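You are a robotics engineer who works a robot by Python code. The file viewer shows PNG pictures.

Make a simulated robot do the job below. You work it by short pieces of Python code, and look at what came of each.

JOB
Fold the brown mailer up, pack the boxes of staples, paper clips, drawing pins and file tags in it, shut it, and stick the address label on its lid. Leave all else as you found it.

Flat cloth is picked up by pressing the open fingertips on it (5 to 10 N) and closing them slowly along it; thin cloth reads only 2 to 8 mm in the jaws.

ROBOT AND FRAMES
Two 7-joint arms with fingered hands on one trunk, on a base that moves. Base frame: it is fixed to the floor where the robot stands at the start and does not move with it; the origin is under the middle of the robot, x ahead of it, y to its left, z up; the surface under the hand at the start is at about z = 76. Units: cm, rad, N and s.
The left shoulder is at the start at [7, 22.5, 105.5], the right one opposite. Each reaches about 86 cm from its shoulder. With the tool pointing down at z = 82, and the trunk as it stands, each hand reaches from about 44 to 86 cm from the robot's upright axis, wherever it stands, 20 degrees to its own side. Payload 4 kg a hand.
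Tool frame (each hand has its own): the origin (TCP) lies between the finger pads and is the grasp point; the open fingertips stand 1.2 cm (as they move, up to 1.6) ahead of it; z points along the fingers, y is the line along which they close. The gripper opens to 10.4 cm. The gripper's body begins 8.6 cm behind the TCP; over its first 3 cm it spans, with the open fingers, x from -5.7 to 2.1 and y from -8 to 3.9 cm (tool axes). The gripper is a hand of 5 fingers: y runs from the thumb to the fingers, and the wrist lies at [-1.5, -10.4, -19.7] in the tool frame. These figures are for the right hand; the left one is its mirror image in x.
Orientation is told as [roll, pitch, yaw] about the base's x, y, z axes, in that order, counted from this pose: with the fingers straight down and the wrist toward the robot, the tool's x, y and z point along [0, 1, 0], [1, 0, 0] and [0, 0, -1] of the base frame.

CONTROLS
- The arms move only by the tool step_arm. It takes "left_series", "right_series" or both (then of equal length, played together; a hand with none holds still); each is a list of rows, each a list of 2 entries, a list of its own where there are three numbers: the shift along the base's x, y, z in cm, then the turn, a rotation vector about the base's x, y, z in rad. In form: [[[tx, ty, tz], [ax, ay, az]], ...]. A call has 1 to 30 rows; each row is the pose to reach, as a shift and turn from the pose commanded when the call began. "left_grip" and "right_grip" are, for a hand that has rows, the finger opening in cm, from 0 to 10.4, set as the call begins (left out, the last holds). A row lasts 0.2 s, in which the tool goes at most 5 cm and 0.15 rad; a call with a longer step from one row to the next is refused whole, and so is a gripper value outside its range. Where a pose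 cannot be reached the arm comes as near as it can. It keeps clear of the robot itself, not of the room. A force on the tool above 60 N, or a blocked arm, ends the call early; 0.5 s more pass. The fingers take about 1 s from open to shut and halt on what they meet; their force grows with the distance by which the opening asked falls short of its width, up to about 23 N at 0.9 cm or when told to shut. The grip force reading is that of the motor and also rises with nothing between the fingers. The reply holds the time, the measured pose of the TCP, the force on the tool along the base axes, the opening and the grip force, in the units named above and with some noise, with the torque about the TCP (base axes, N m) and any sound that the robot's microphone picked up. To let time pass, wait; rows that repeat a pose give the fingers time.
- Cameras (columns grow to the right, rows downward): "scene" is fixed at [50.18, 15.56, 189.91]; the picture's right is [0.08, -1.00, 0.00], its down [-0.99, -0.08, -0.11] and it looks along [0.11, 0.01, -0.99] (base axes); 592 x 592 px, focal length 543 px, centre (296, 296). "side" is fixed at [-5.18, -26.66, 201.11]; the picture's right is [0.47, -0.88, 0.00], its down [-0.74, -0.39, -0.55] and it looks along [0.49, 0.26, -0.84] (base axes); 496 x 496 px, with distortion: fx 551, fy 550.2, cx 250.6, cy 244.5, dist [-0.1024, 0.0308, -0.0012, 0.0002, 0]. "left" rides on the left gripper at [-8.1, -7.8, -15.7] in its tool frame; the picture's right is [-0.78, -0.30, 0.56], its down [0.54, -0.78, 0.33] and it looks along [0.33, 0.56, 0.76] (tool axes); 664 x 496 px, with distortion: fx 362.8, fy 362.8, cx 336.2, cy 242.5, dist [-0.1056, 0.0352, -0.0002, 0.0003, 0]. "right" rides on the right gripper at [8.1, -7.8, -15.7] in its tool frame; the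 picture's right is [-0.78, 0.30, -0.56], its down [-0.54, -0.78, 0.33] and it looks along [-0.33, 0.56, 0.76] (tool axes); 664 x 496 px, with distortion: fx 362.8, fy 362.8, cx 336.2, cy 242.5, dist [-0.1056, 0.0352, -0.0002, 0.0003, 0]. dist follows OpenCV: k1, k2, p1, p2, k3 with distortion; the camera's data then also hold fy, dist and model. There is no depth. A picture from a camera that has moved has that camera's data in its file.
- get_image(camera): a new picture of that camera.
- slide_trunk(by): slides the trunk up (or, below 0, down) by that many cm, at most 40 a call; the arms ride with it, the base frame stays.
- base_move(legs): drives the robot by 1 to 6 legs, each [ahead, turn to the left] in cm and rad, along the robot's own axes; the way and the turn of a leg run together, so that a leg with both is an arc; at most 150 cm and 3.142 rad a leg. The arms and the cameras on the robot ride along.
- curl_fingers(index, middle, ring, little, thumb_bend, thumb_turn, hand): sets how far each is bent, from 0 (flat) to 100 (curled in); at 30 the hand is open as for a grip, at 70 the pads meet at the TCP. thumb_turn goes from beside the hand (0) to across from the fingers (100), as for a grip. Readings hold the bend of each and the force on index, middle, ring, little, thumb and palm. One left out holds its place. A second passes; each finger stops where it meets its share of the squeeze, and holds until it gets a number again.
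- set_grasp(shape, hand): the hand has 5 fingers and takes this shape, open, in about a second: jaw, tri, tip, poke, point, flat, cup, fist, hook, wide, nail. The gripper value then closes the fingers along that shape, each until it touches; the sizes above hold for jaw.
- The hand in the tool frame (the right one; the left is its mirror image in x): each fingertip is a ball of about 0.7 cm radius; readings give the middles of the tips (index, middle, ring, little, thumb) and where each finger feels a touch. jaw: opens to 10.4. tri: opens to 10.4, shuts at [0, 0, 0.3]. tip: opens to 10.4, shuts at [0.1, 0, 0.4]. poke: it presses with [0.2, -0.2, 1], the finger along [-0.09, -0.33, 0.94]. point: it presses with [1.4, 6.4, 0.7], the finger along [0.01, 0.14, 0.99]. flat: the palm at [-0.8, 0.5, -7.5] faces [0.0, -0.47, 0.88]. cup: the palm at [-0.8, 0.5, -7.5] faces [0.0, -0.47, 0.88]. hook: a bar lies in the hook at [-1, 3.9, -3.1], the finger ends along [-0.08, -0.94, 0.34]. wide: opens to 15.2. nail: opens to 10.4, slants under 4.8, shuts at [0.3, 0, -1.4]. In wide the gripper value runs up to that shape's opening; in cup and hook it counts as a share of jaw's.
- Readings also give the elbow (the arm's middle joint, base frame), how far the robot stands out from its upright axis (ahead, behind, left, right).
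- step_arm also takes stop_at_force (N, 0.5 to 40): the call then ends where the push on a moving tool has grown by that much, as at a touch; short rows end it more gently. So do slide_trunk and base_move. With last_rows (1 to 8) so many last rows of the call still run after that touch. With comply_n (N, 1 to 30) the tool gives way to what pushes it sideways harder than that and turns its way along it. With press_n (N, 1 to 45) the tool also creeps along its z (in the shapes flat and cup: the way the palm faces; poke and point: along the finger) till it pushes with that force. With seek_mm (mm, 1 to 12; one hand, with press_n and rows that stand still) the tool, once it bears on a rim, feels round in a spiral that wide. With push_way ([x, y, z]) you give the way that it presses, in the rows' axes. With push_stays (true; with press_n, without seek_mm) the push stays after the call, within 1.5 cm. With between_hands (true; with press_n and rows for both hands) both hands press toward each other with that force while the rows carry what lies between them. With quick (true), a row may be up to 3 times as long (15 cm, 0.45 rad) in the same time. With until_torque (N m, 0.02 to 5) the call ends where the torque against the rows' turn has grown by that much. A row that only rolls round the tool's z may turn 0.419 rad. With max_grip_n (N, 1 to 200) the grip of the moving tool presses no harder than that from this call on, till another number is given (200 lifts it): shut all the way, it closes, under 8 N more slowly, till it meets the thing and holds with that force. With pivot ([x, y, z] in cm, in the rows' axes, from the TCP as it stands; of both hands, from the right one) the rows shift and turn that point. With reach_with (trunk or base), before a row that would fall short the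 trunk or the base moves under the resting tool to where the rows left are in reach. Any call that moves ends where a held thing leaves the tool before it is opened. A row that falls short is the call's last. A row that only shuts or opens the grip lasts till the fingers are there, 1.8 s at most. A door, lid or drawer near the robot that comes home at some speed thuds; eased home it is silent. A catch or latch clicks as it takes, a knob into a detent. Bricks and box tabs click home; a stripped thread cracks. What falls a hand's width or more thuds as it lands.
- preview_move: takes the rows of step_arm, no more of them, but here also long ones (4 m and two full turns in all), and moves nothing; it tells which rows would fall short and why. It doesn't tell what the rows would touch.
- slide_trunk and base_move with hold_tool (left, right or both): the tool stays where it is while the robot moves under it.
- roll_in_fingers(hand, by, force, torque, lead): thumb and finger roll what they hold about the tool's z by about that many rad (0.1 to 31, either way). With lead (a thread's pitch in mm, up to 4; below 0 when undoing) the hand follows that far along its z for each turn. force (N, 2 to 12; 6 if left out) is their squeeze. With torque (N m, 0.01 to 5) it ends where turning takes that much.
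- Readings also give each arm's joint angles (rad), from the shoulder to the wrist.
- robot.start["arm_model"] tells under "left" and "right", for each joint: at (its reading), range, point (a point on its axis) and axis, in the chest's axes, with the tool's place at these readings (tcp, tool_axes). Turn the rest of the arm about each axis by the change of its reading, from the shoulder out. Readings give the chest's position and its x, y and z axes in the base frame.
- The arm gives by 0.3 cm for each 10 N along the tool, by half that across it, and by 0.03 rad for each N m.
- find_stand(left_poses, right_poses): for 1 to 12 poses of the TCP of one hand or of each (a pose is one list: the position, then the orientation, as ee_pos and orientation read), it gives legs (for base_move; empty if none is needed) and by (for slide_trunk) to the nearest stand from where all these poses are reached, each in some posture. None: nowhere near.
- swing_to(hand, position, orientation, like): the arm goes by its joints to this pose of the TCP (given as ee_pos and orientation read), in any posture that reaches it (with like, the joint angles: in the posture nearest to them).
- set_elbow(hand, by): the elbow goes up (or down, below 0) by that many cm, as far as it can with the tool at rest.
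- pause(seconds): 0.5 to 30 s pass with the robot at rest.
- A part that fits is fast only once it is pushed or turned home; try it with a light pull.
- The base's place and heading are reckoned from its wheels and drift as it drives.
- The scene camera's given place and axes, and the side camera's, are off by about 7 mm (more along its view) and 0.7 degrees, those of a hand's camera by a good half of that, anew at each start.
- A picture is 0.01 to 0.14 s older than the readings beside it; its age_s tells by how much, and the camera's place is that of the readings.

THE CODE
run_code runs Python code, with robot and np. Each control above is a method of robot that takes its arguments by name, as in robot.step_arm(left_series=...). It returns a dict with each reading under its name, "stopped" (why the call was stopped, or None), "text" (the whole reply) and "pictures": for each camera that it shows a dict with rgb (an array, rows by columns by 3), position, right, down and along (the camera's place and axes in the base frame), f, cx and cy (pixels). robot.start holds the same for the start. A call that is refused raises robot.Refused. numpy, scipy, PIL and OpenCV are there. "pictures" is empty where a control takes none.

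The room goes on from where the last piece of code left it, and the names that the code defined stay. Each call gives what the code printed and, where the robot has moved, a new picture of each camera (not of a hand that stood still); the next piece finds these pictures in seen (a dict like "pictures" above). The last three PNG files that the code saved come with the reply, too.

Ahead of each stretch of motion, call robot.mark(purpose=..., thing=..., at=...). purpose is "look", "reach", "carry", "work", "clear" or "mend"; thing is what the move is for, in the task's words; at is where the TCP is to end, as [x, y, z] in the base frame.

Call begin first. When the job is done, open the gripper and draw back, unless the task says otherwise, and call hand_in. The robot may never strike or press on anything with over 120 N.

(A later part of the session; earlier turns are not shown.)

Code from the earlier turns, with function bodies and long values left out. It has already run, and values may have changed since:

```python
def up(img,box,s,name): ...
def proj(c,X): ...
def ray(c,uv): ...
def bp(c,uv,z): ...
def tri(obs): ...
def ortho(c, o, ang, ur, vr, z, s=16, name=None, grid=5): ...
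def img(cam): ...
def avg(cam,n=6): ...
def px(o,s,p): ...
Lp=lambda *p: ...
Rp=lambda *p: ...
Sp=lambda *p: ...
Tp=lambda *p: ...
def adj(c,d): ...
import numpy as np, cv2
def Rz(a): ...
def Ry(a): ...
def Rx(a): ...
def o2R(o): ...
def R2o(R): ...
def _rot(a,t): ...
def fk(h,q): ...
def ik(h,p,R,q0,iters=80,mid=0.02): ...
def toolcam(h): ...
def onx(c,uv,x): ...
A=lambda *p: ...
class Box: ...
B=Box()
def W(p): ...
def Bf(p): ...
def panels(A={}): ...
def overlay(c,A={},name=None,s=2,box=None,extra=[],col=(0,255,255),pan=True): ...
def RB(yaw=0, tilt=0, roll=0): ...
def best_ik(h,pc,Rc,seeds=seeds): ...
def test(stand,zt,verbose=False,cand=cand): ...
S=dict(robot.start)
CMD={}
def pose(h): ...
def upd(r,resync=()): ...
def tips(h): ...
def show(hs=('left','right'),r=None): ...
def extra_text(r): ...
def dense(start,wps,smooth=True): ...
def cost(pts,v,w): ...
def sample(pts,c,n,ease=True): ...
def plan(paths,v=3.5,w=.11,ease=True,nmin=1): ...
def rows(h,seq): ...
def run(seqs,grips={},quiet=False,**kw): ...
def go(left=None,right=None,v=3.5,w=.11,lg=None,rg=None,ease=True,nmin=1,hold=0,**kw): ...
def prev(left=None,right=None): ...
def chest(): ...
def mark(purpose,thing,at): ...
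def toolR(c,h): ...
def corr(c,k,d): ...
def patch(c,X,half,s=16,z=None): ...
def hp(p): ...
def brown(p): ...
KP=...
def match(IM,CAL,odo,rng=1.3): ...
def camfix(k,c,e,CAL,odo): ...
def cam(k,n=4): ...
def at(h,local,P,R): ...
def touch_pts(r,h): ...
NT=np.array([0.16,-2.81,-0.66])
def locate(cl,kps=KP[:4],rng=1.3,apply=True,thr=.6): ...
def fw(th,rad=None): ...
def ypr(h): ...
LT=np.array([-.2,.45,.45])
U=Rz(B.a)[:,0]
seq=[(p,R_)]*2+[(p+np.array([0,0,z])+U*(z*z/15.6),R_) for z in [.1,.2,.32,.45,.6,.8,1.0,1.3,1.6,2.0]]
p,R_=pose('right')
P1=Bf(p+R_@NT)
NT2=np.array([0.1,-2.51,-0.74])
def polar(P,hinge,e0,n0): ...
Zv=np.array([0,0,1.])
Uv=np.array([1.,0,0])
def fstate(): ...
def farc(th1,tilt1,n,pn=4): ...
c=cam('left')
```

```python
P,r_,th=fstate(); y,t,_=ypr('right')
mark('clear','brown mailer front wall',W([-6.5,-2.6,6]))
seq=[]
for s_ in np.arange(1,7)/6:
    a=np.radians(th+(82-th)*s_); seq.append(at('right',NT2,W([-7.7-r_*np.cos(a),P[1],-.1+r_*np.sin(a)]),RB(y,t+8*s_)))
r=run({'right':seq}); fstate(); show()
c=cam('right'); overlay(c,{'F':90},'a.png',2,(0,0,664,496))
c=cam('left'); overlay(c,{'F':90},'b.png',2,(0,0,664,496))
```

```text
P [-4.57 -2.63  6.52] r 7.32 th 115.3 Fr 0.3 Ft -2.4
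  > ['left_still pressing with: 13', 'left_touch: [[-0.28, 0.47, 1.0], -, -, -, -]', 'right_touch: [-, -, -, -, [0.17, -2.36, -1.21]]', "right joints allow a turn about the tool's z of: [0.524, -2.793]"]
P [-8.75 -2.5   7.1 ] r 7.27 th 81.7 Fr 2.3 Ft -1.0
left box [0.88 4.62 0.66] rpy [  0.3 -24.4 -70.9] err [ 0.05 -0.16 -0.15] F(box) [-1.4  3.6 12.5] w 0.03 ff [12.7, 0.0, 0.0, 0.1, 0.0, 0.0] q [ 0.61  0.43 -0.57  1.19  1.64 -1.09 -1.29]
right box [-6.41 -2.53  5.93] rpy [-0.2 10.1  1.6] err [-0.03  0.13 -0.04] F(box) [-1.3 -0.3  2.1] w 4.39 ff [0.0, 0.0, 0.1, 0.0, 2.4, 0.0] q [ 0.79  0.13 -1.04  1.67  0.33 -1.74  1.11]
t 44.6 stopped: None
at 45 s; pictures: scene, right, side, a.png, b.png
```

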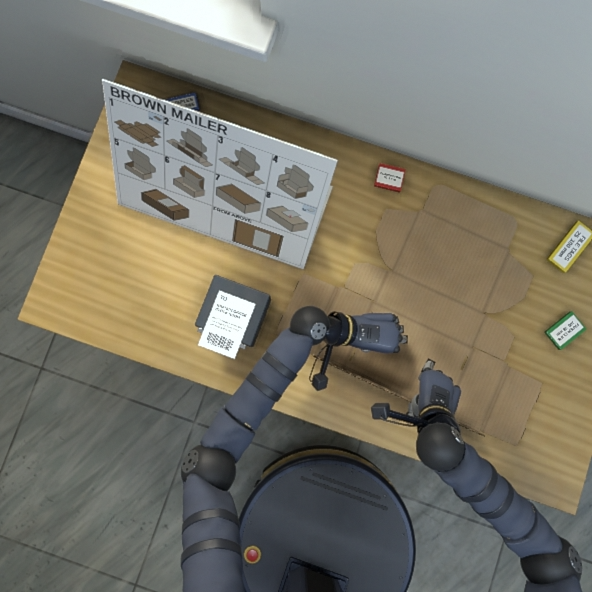

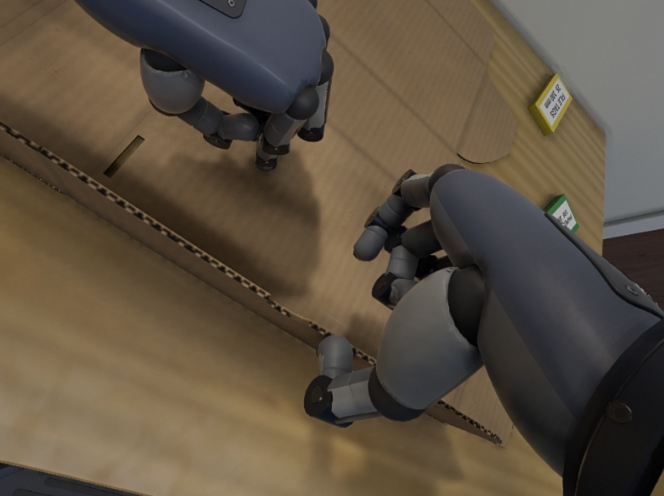

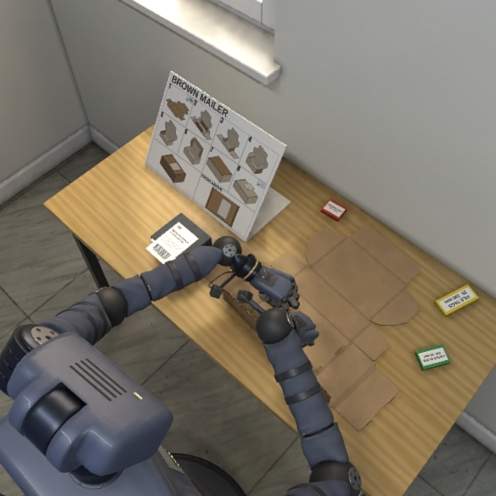

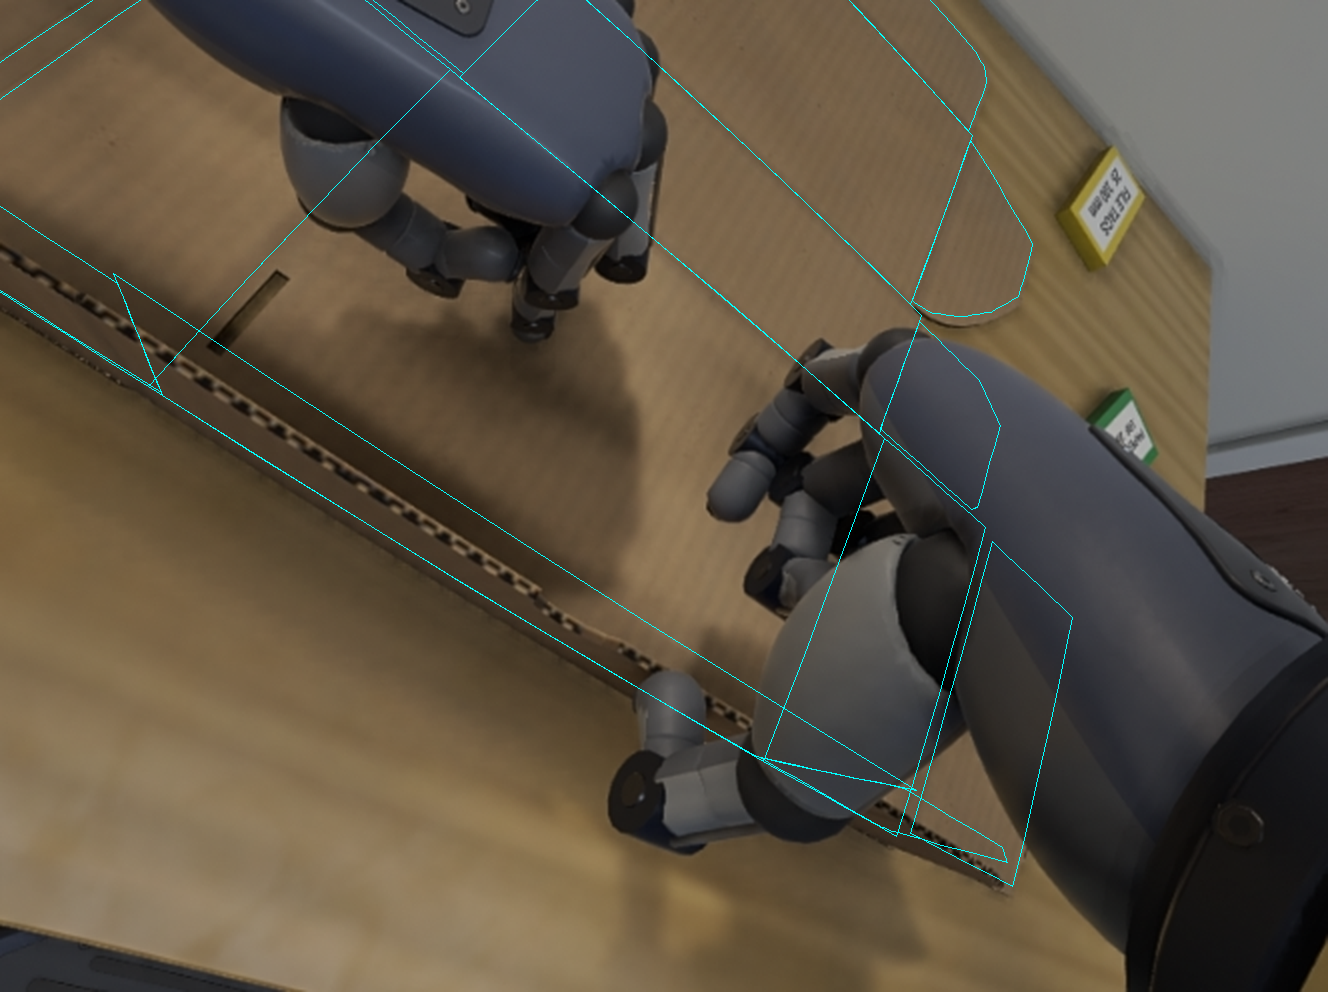

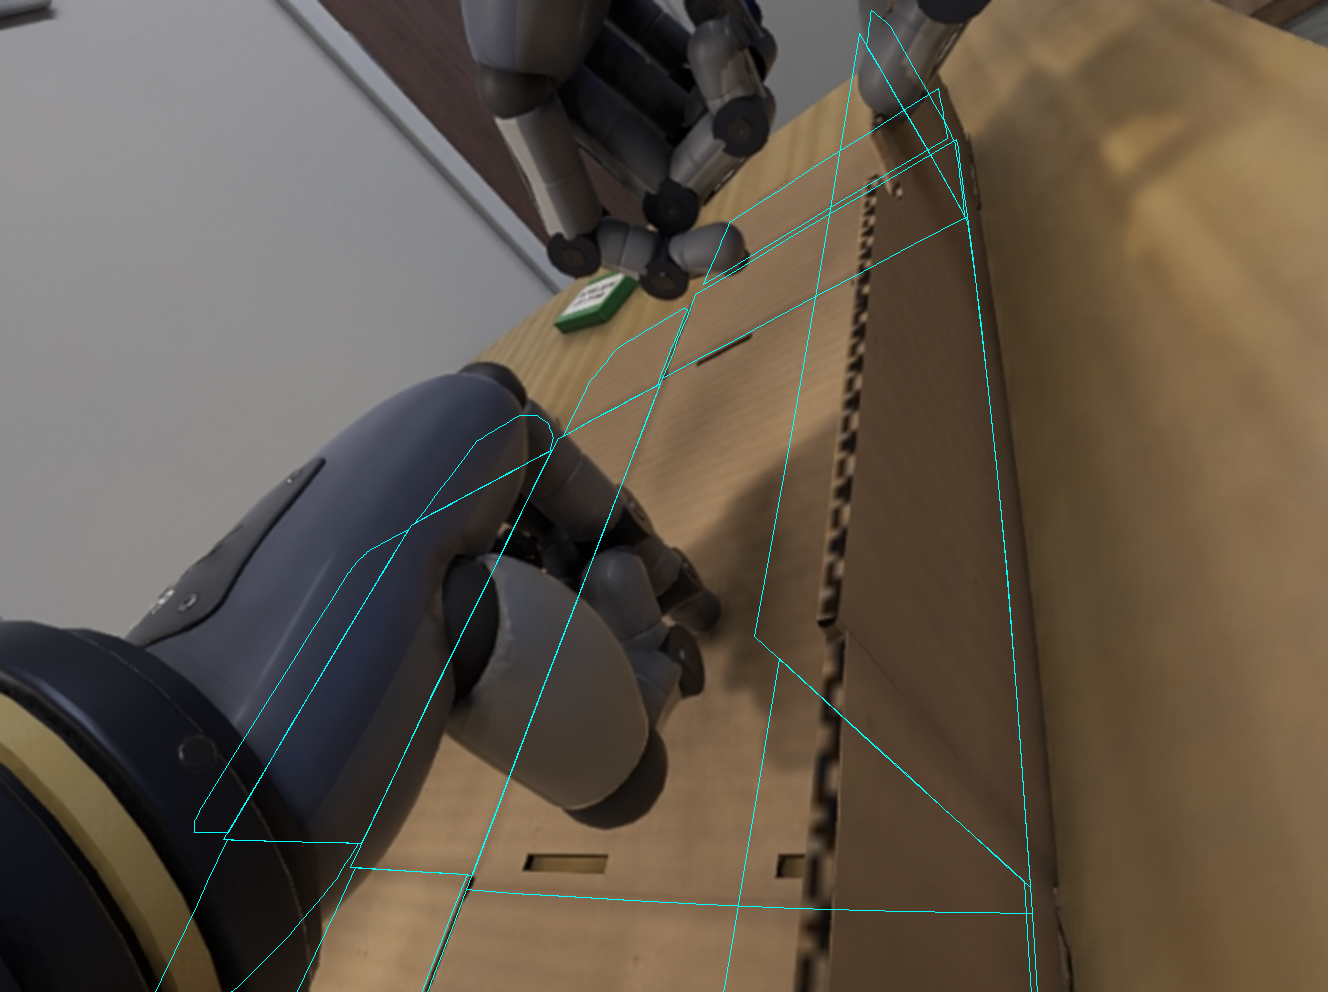

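```python
P,r_,th=fstate(); y,t,_=ypr('right')
seq=[]
for s_ in np.arange(1,6)/5:
    a=np.radians(th+(62-th)*s_); rr=r_+.1*min(1,3*s_); seq.append(at('right',NT2,W([-7.7-rr*np.cos(a),P[1],-.1+rr*np.sin(a)]),RB(y,t+8*s_)))
r=run({'right':seq+[seq[-1]]*2}); fstate(); show()
c=cam('right'); overlay(c,{'F':70},'a.png',2,(0,0,664,496))
c=cam('left'); overlay(c,{'F':70},'b.png',2,(0,0,664,496))
```

```text
P [-8.75 -2.5   7.1 ] r 7.27 th 81.7 Fr 2.3 Ft -1.0
  > ['left_mean force: [-0.59, 3.47, 12.64]', 'left_still pressing with: 13', 'left_touch: [[-0.37, 0.49, 0.97], -, -, -, -]', 'right_mean force: [-0.7, 0.27, 0.69]', 'right_touch: [-, -, -, -, [0.15, -2.36, -1.5]]', "right joints allow a turn about the tool's z of: [0.524, -4.014]"]
P [-11.07  -2.21   6.17] r 7.12 th 61.8 Fr 1.4 Ft -0.6
left box [0.88 4.62 0.65] rpy [  0.3 -24.4 -70.9] err [ 0.05 -0.16 -0.16] F(box) [-1.4  4.1 13.5] w 0.03 ff [12.9, 0.0, 0.0, 0.0, 0.0, 0.1] q [ 0.61  0.43 -0.57  1.19  1.64 -1.09 -1.29]
right box [-8.58 -2.25  5.34] rpy [-0.1  2.1  1.6] err [ 0.1   0.28 -0.24] F(box) [-1.2 -0.   1. ] w 4.35 ff [0.0, 0.0, 0.1, 0.1, 1.3, 0.0] q [ 0.73  0.16 -1.13  1.8   0.17 -1.74  1.2 ]
t 47.0 stopped: None
at 47 s; pictures: scene, right, side, a.png, b.png
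```

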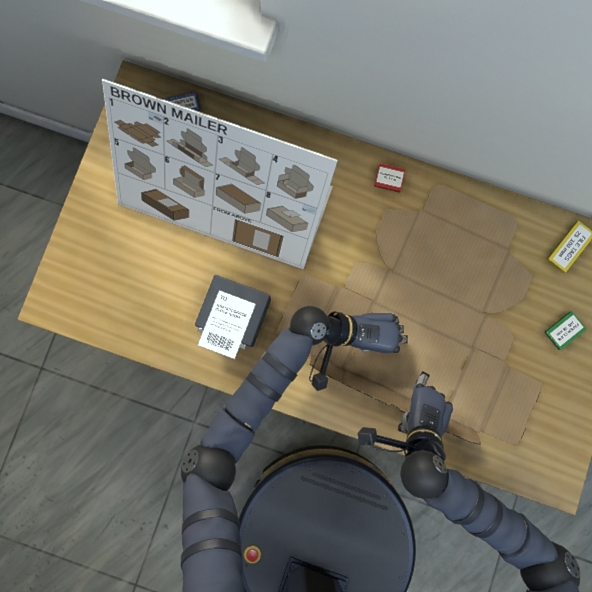

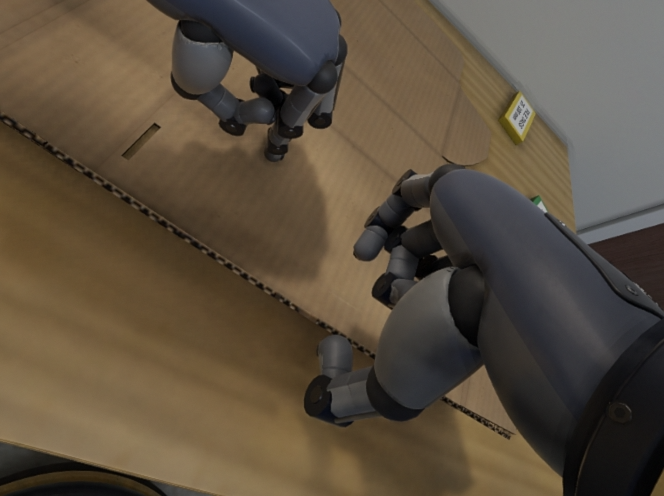

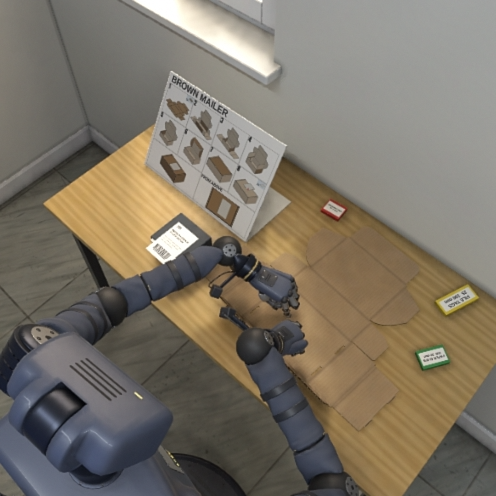

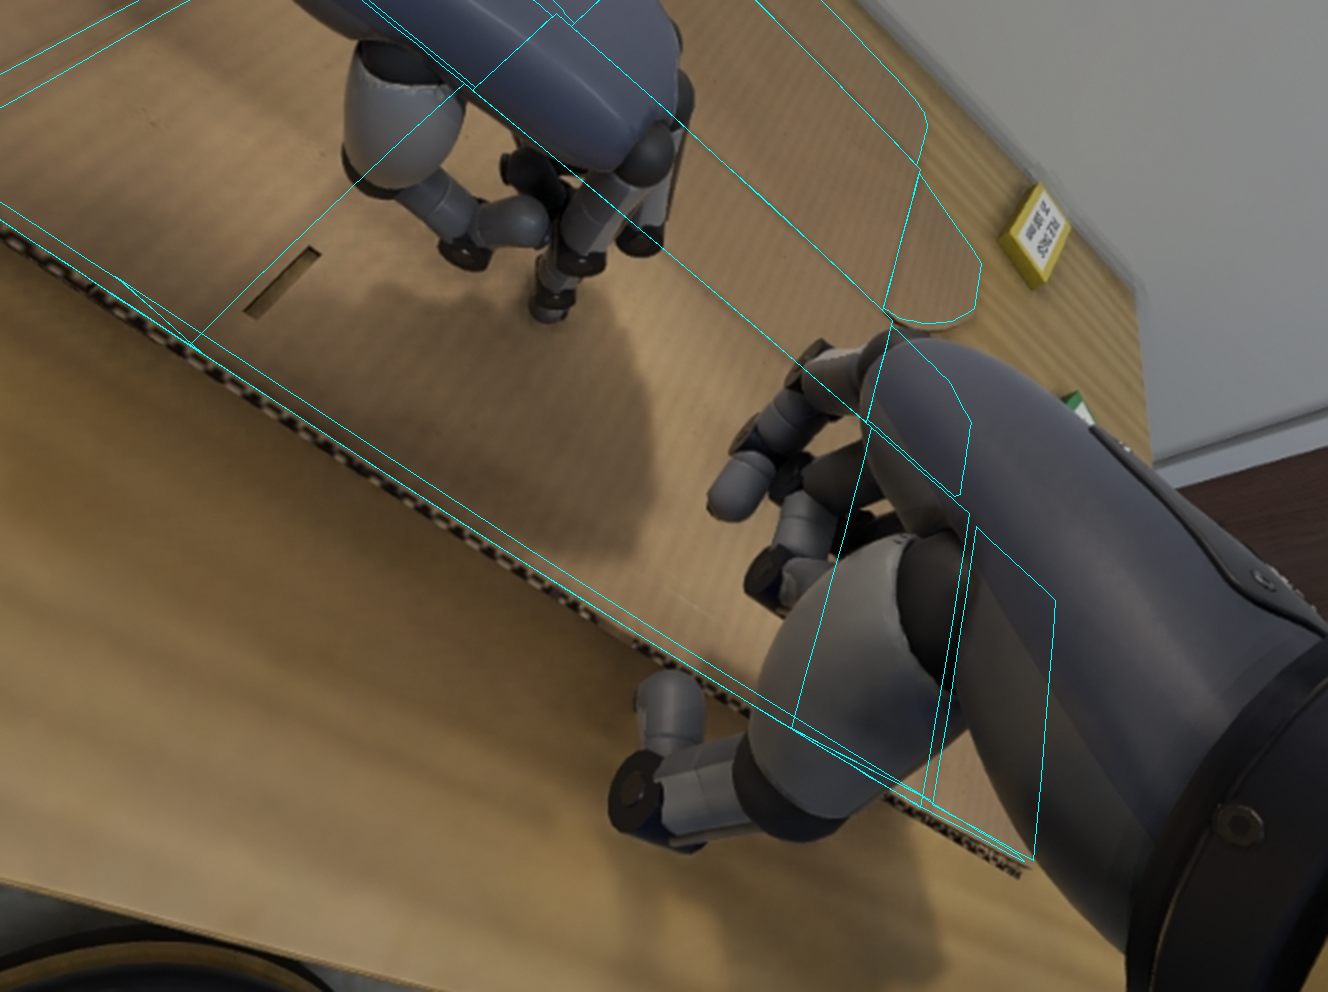

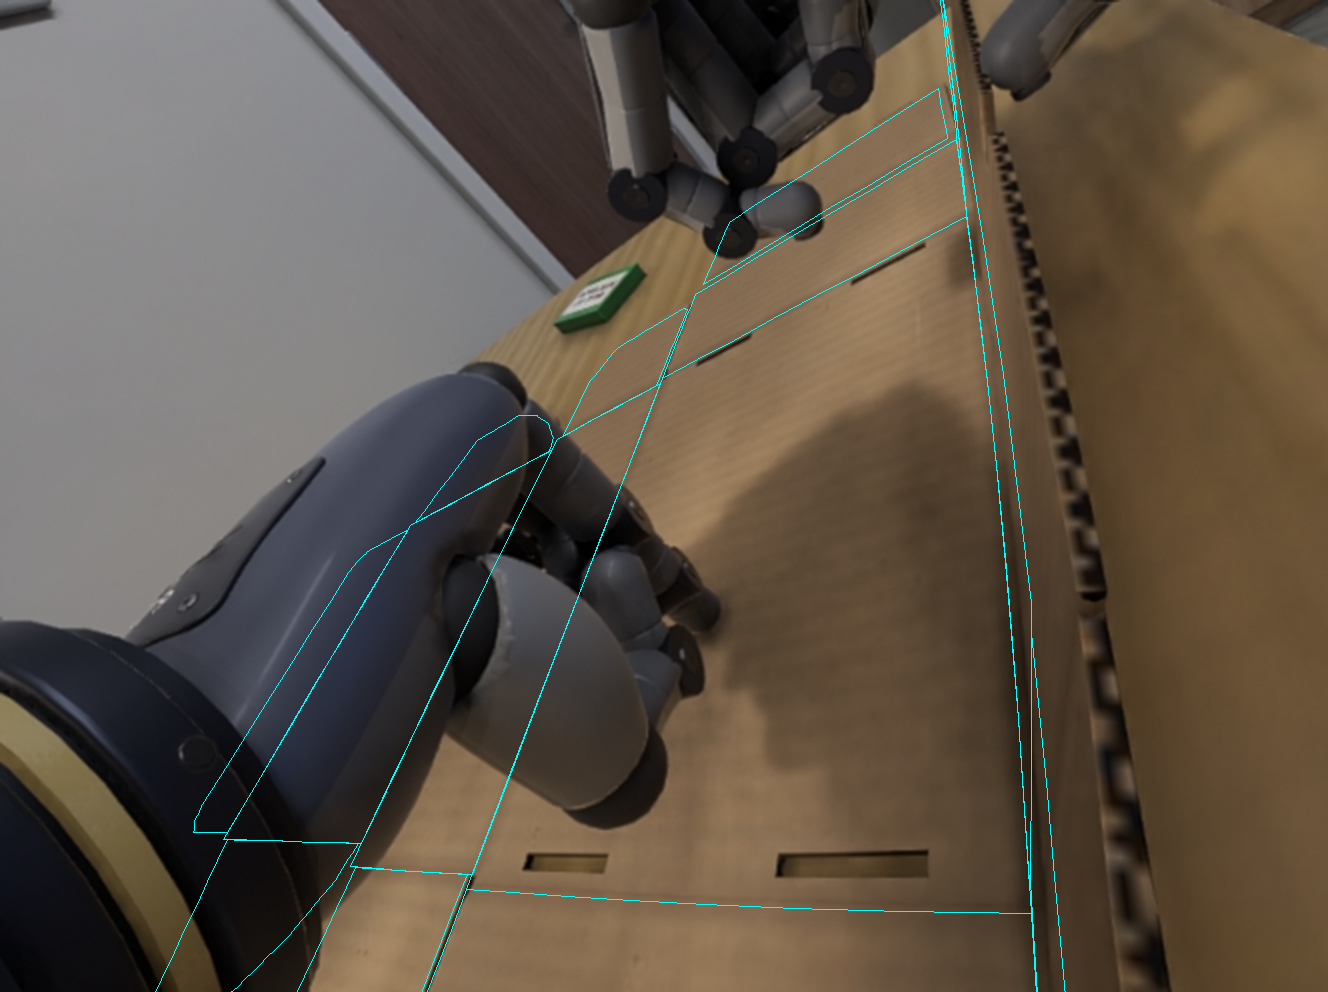

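```python
TB=np.array([0.16,-2.99,-1.57])
def fpos(th,r_,off,v):
    a=np.radians(th); return np.array([-7.7-r_*np.cos(a)-off*np.sin(a),v,-.1+r_*np.sin(a)-off*np.cos(a)])
CMD['left']=pose('left'); CMD['right']=pose('right')
tb=Bf(tips('left')[0]); yl=ypr('left')[0]
mark('reach','brown mailer base',W([4.8,4.5,.9]))
Lw=[at('left',LT,W([tb[0]+.3,tb[1],1.6]),RB(yl,26)),at('left',LT,W([4.5,4.3,1.6]),RB(-78,30)),at('left',LT,W([4.8,4.2,.75]),RB(-78,30))]
Rw=[at('right',TB,W(fpos(58,7.3,1.0,-2.6)),RB(2,0)),at('right',TB,W(fpos(50,6.9,1.0,-2.8)),RB(2,2))]
r=go(left=Lw,right=Rw,v=1.2,w=.08)
p,R=CMD['left']
r=run({'left':[(p,R)]*5},press_n=10,push_way=[0,0,-1],push_stays=True)
show(); print(Bf(tips('left')[0]))
cr=cam('right'); cl=cam('left'); locate([cam('scene'),cl,cr],KP[:4]+KP[4:6])
overlay(cr,{'F':60},'a.png',2,(0,0,664,496))
overlay(cl,{'F':60},'b.png',2,(0,0,664,496))
```

```text
> ['left_touch: [[-0.47, -0.04, 0.92], -, -, -, -]', "left joints allow a turn about the tool's z of: [0.175, -3.665]", "right joints allow a turn about the tool's z of: [0.524, -4.189]"]
  > ['left_mean force: [-2.19, 2.36, 9.3]', 'left_still pressing with: 10', 'left_touch: [[-0.34, 0.21, 1.04], -, -, -, -]', 'right_mean force: [-0.06, -0.07, -0.28]', "left joints allow a turn about the tool's z of: [0.175, -3.665]"]
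left box [4.69 4.91 0.78] rpy [  0.1 -29.7 -78.4] err [0. 0. 0.] F(box) [-3.5  2.1  9.7] w 0.03 ff [9.6, 0.0, 0.0, 0.0, 0.0, 0.1] q [ 0.81  0.27 -0.53  0.7   1.76 -1.3  -1.64]
right box [-9.72 -3.07  3.14] rpy [ 0.3 -2.   1.8] err [ 0.14 -0.21  0.06] F(box) [-0.3 -1.   0.2] w 4.4 ff [0.0, 0.0, 0.1, 0.1, 0.1, 0.0] q [ 0.68  0.21 -1.21  1.85  0.07 -1.68  1.27]
t 50.2 stopped: None
[4.54491927 4.63915797 0.60472937]
locate n 5 shift [-0.02  0.12 -0.26] res 0.2
at 50 s; pictures: scene, right, left, side, a.png, b.png
```

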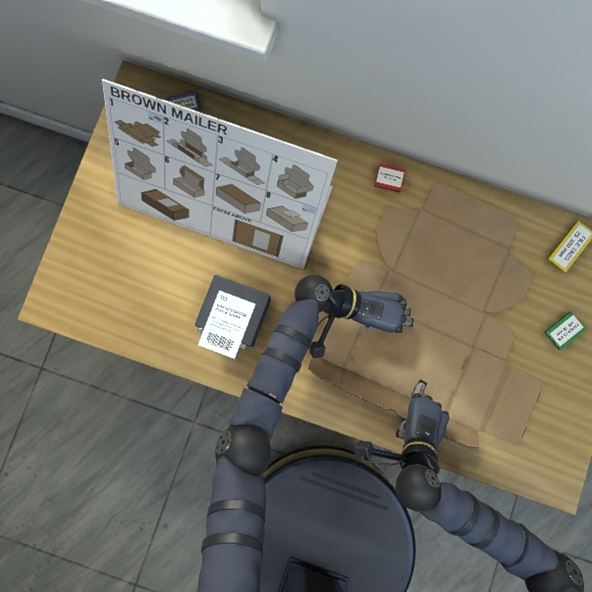

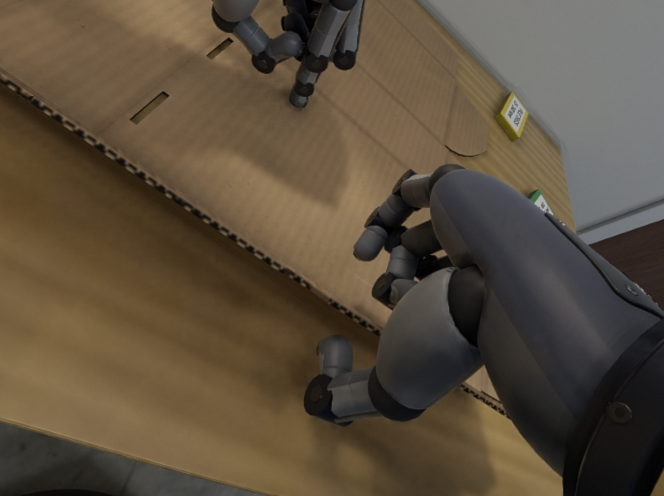

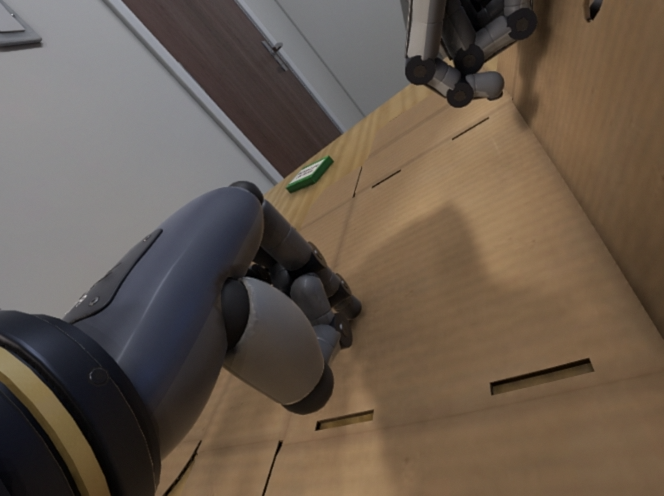

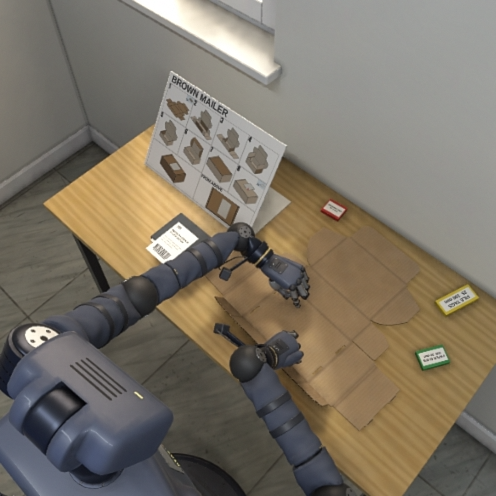

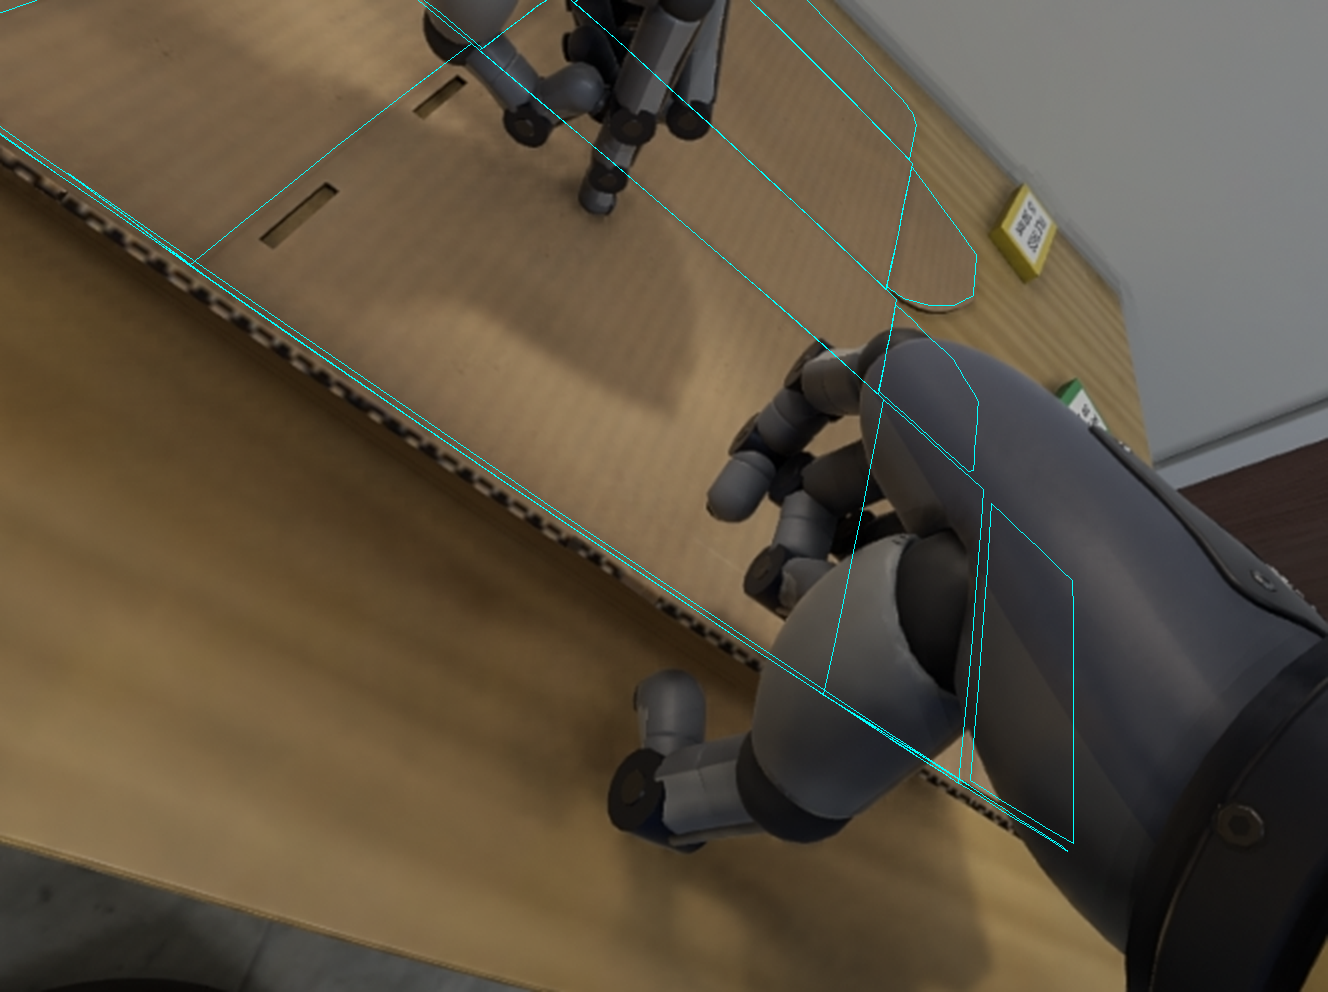

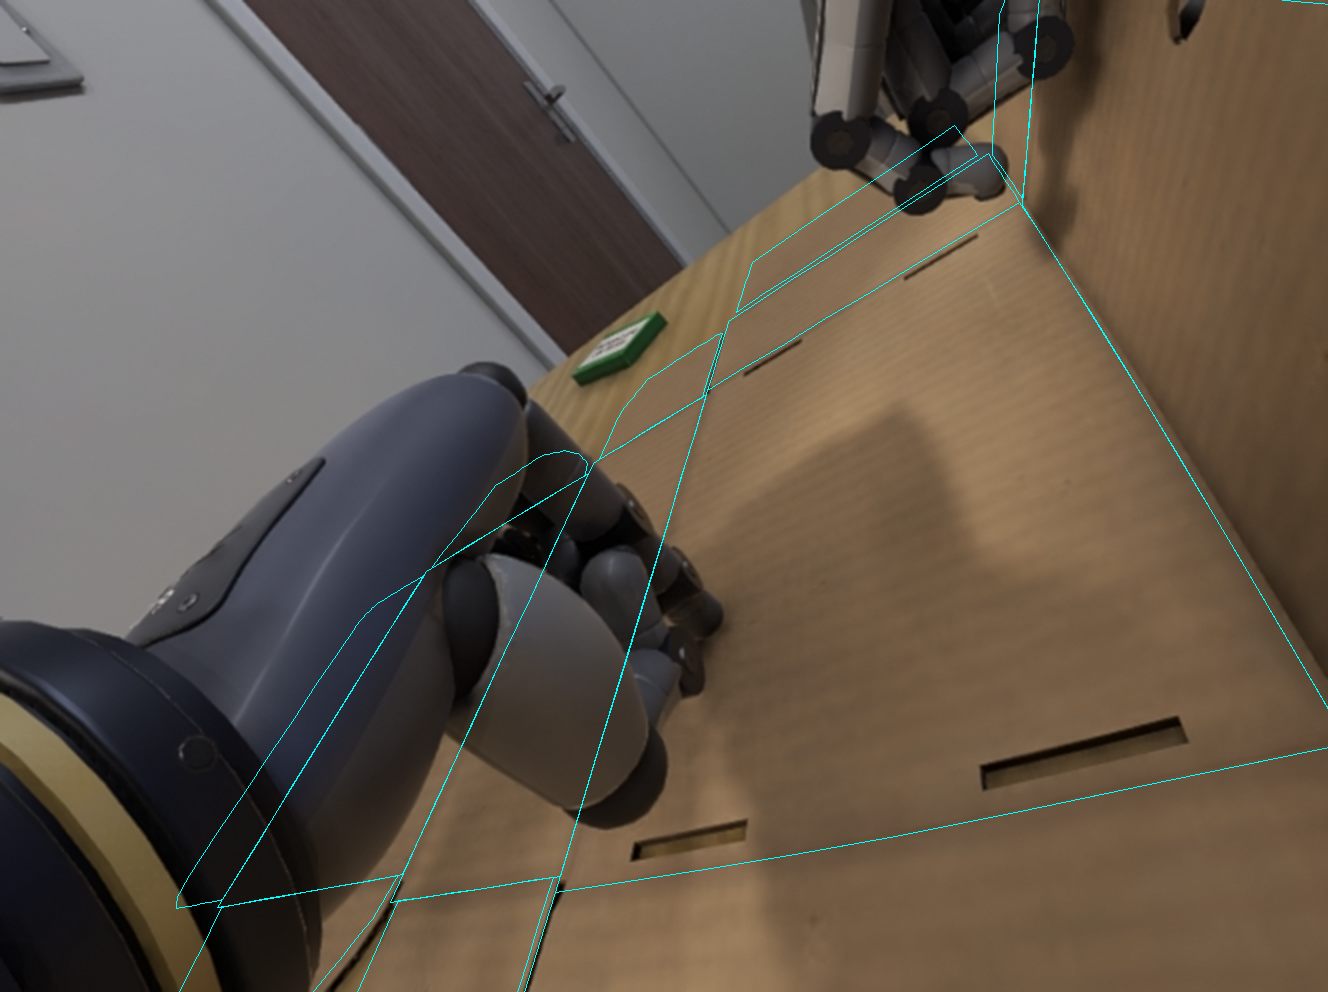

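```python
CMD['right']=pose('right')
def fseq(ths):
    return [at('right',TB,W(fpos(th,np.interp(th,[50,150],[6.9,6.1]),np.interp(th,[50,120,150],[.95,.95,1.05]),-2.8)),RB(2,np.interp(th,[50,90,150],[2,-2,6]))) for th in ths]
mark('work','brown mailer front wall',fseq([150])[0][0])
r=run({'right':fseq([55,63,73,84,95,105,114,121])})
show(('right',))
r=run({'right':fseq([126,131,136,141,146,150,150,150])},stop_at_force=6)
show()
cr=cam('right'); cl=cam('left')
overlay(cr,{'F':150},'a.png',2,(0,0,664,496))
overlay(cl,{'F':150},'b.png',2,(0,0,664,496))
```

```text
> ['left_still pressing with: 10', 'left_touch: [[-0.42, 0.42, 1.11], -, -, -, -]', 'right_touch: [-, -, -, -, [-0.24, -2.58, -0.57]]', "right joints allow a turn about the tool's z of: [0.873, -2.793]"]
right box [-2.3  -2.93  4.42] rpy [-0.4 -2.1  2. ] err [-0.1  -0.07  0.06] F(box) [-3.2 -0.5 -0.2] w 4.33 ff [0.0, 0.0, 0.0, 0.1, 3.2, 0.0] q [ 0.78  0.16 -1.12  1.64  0.14 -1.57  1.16]
t 52.3 stopped: None
  > ['left_still pressing with: 10', 'left_touch: [[-0.44, 0.05, 0.86], -, -, -, -]', 'right_touch: [-, -, -, -, [-0.21, -2.39, -0.71]]', "right joints allow a turn about the tool's z of: [1.047, -2.793]", "stopped in row 6 (right hand): the force on the tool changed by as much as was asked; the commanded pose now lies on the row's line, as far along as the tool got"]
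left box [4.75 4.58 0.79] rpy [  0.4 -29.9 -78.1] err [ 0.06 -0.24  0.01] F(box) [ 0.1 -0.2  9.5] w 0.03 ff [9.6, 0.0, 0.1, 0.0, 0.1, 0.1] q [ 0.81  0.27 -0.53  0.69  1.76 -1.29 -1.65]
right box [-0.59 -2.75  3.65] rpy [ 0.1 -5.4  2.4] err [0. 0. 0.] F(box) [-2.9  1.6  3.6] w 4.39 ff [0.0, 0.0, 0.0, 0.0, 4.5, 0.1] q [ 0.78  0.17 -1.14  1.59  0.1  -1.49  1.18]
t 54.0 stopped: stopped in row 6 (right hand): the force on the tool changed by as much as was asked; the commanded pose now lies on the row's line, as far along as the tool got
at 54 s; pictures: scene, right, side, a.png, b.png
```

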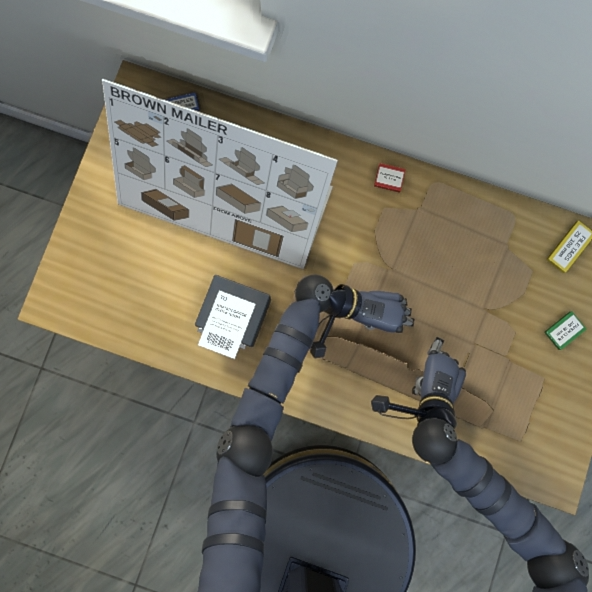

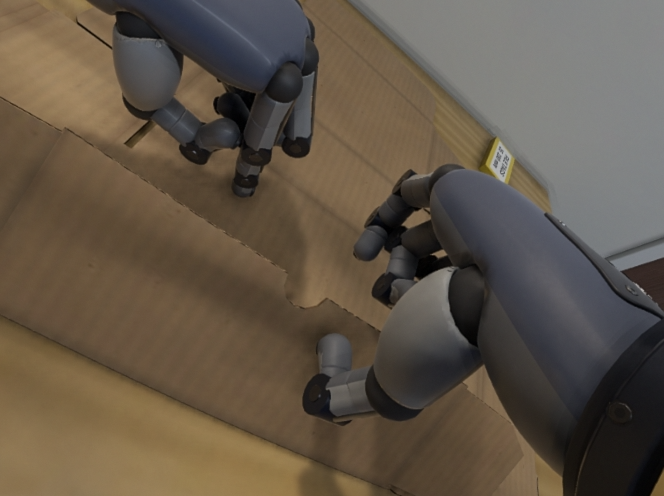

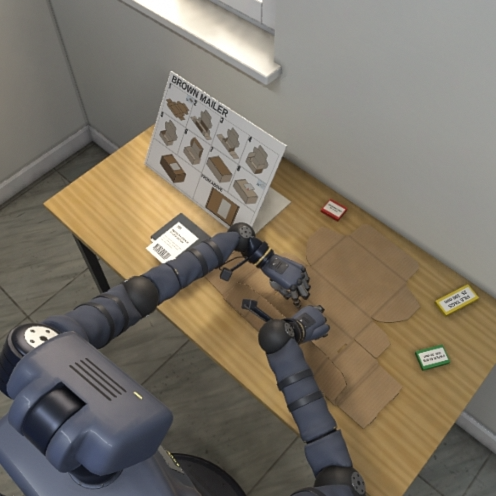

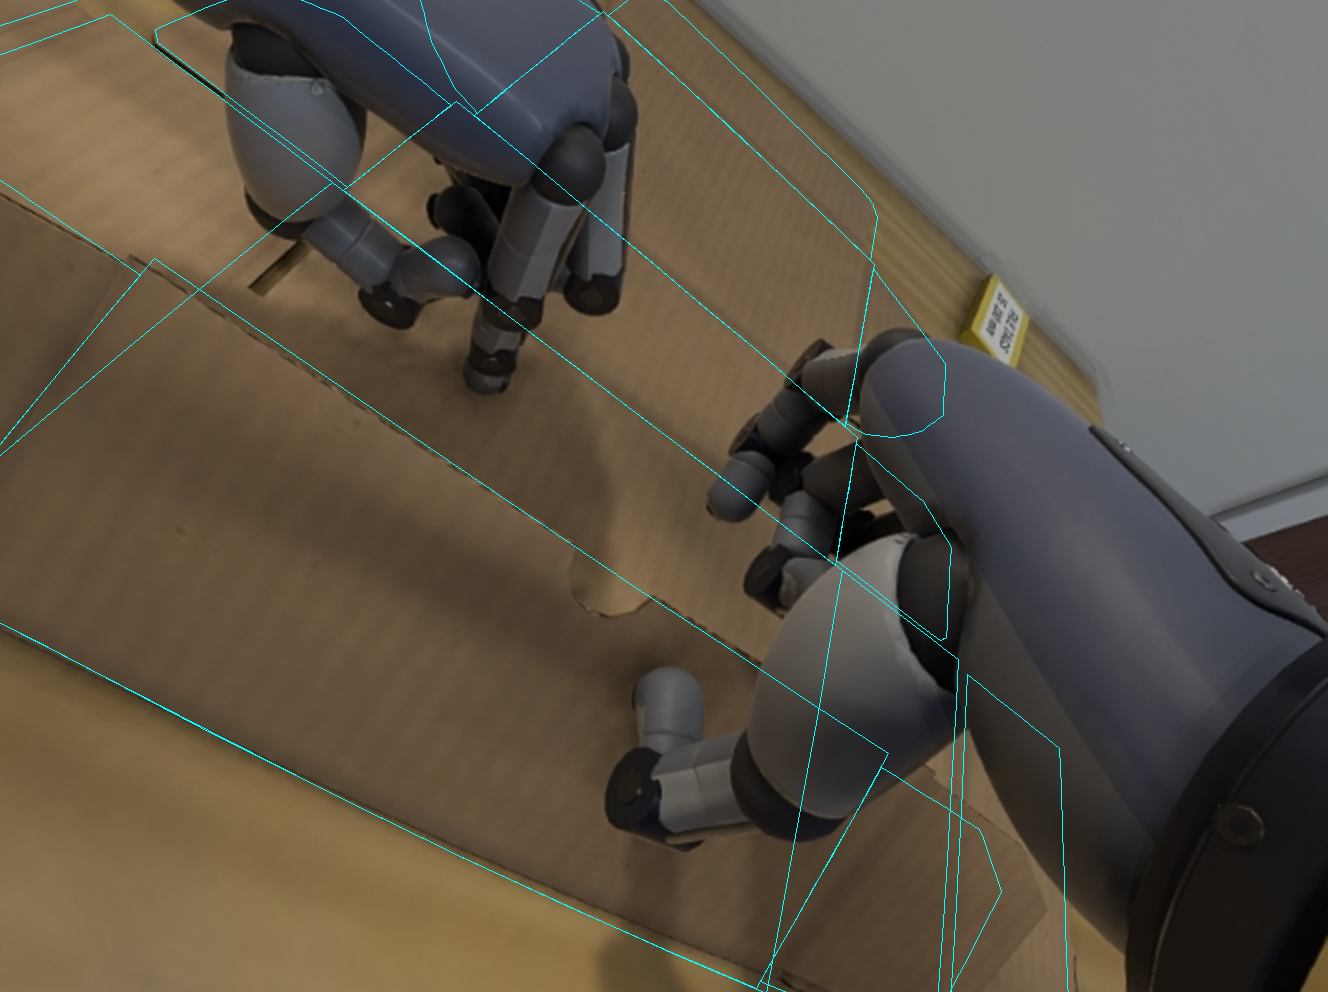

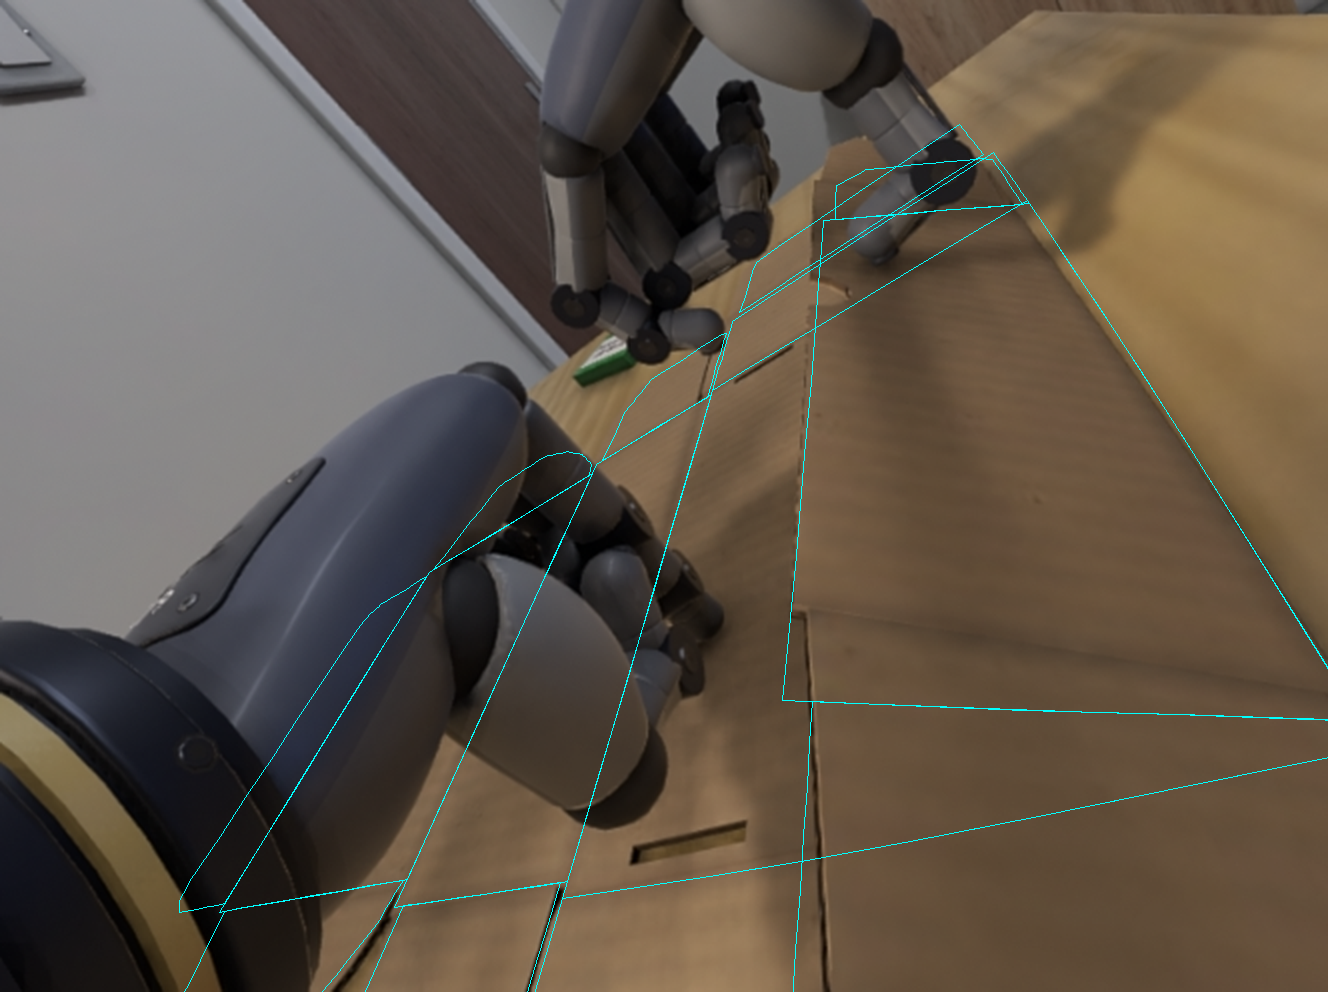

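```python
locate([cam('scene'),cl,cr],KP[:2]+KP[4:6]+KP[8:10]+KP[12:14]+KP[15:17],rng=1.8)
X,e=tri([(cr,(131/2,256/2)),(cl,(793/2,607/2))]); P=Bf(X); print(P,e,polar(P,np.array([-7.7,P[1],0]),-Uv,Zv))
P=Bf(tips('right')[4]); print(P,polar(P,np.array([-7.7,P[1],0]),-Uv,Zv))
CMD['right']=pose('right')
def fseq(ths,dr=0):
    return [at('right',TB,W(fpos(th,np.interp(th,[50,150],[6.7,5.8])+dr,np.interp(th,[50,120,150],[.95,.95,1.05]),P[1])),RB(0,np.interp(th,[50,90,150],[2,-2,6]))) for th in ths]
mark('clear','brown mailer front wall',fseq([68])[0][0])
r=run({'right':fseq([139,130,118,105,92,81,73,68])})
show()
cr=cam('right'); cl=cam('left')
overlay(cr,{'F':80},'a.png',2,(0,0,664,496))
```

```text
locate n 7 shift [ 0.44 -0.17  1.65] res 0.31
[-2.24199137 11.22048     5.19945554] [array([ 0.4, -0.6]), array([1., 0.])] (np.float64(7.5381825522877435), np.float64(136.38973918098642))
[-4.04976085 -2.54883387  4.91855055] (np.float64(6.125062069204056), np.float64(126.58048310156136))
  > ['left_still pressing with: 10', 'left_touch: [[-0.38, 0.03, 0.93], -, -, -, -]', "right joints allow a turn about the tool's z of: [0.524, -4.014]"]
left box [4.48 4.63 0.77] rpy [  0.3 -29.9 -79.7] err [ 0.08 -0.23 -0.01] F(box) [-2.6  0.7 11.2] w 0.03 ff [10.8, 0.0, 0.1, 0.0, 0.0, 0.0] q [ 0.82  0.26 -0.53  0.69  1.76 -1.3  -1.65]
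right box [-8.08 -2.91  3.62] rpy [-0.5 -0.1 -0.4] err [-0.05 -0.2  -0.43] F(box) [-0.6  0.3 -0.3] w 4.4 ff [0.0, 0.0, 0.1, 0.0, 0.0, 0.1] q [ 0.71  0.19 -1.16  1.78  0.12 -1.68  1.23]
t 56.1 stopped: None
at 56 s; pictures: scene, right, side, a.png
```

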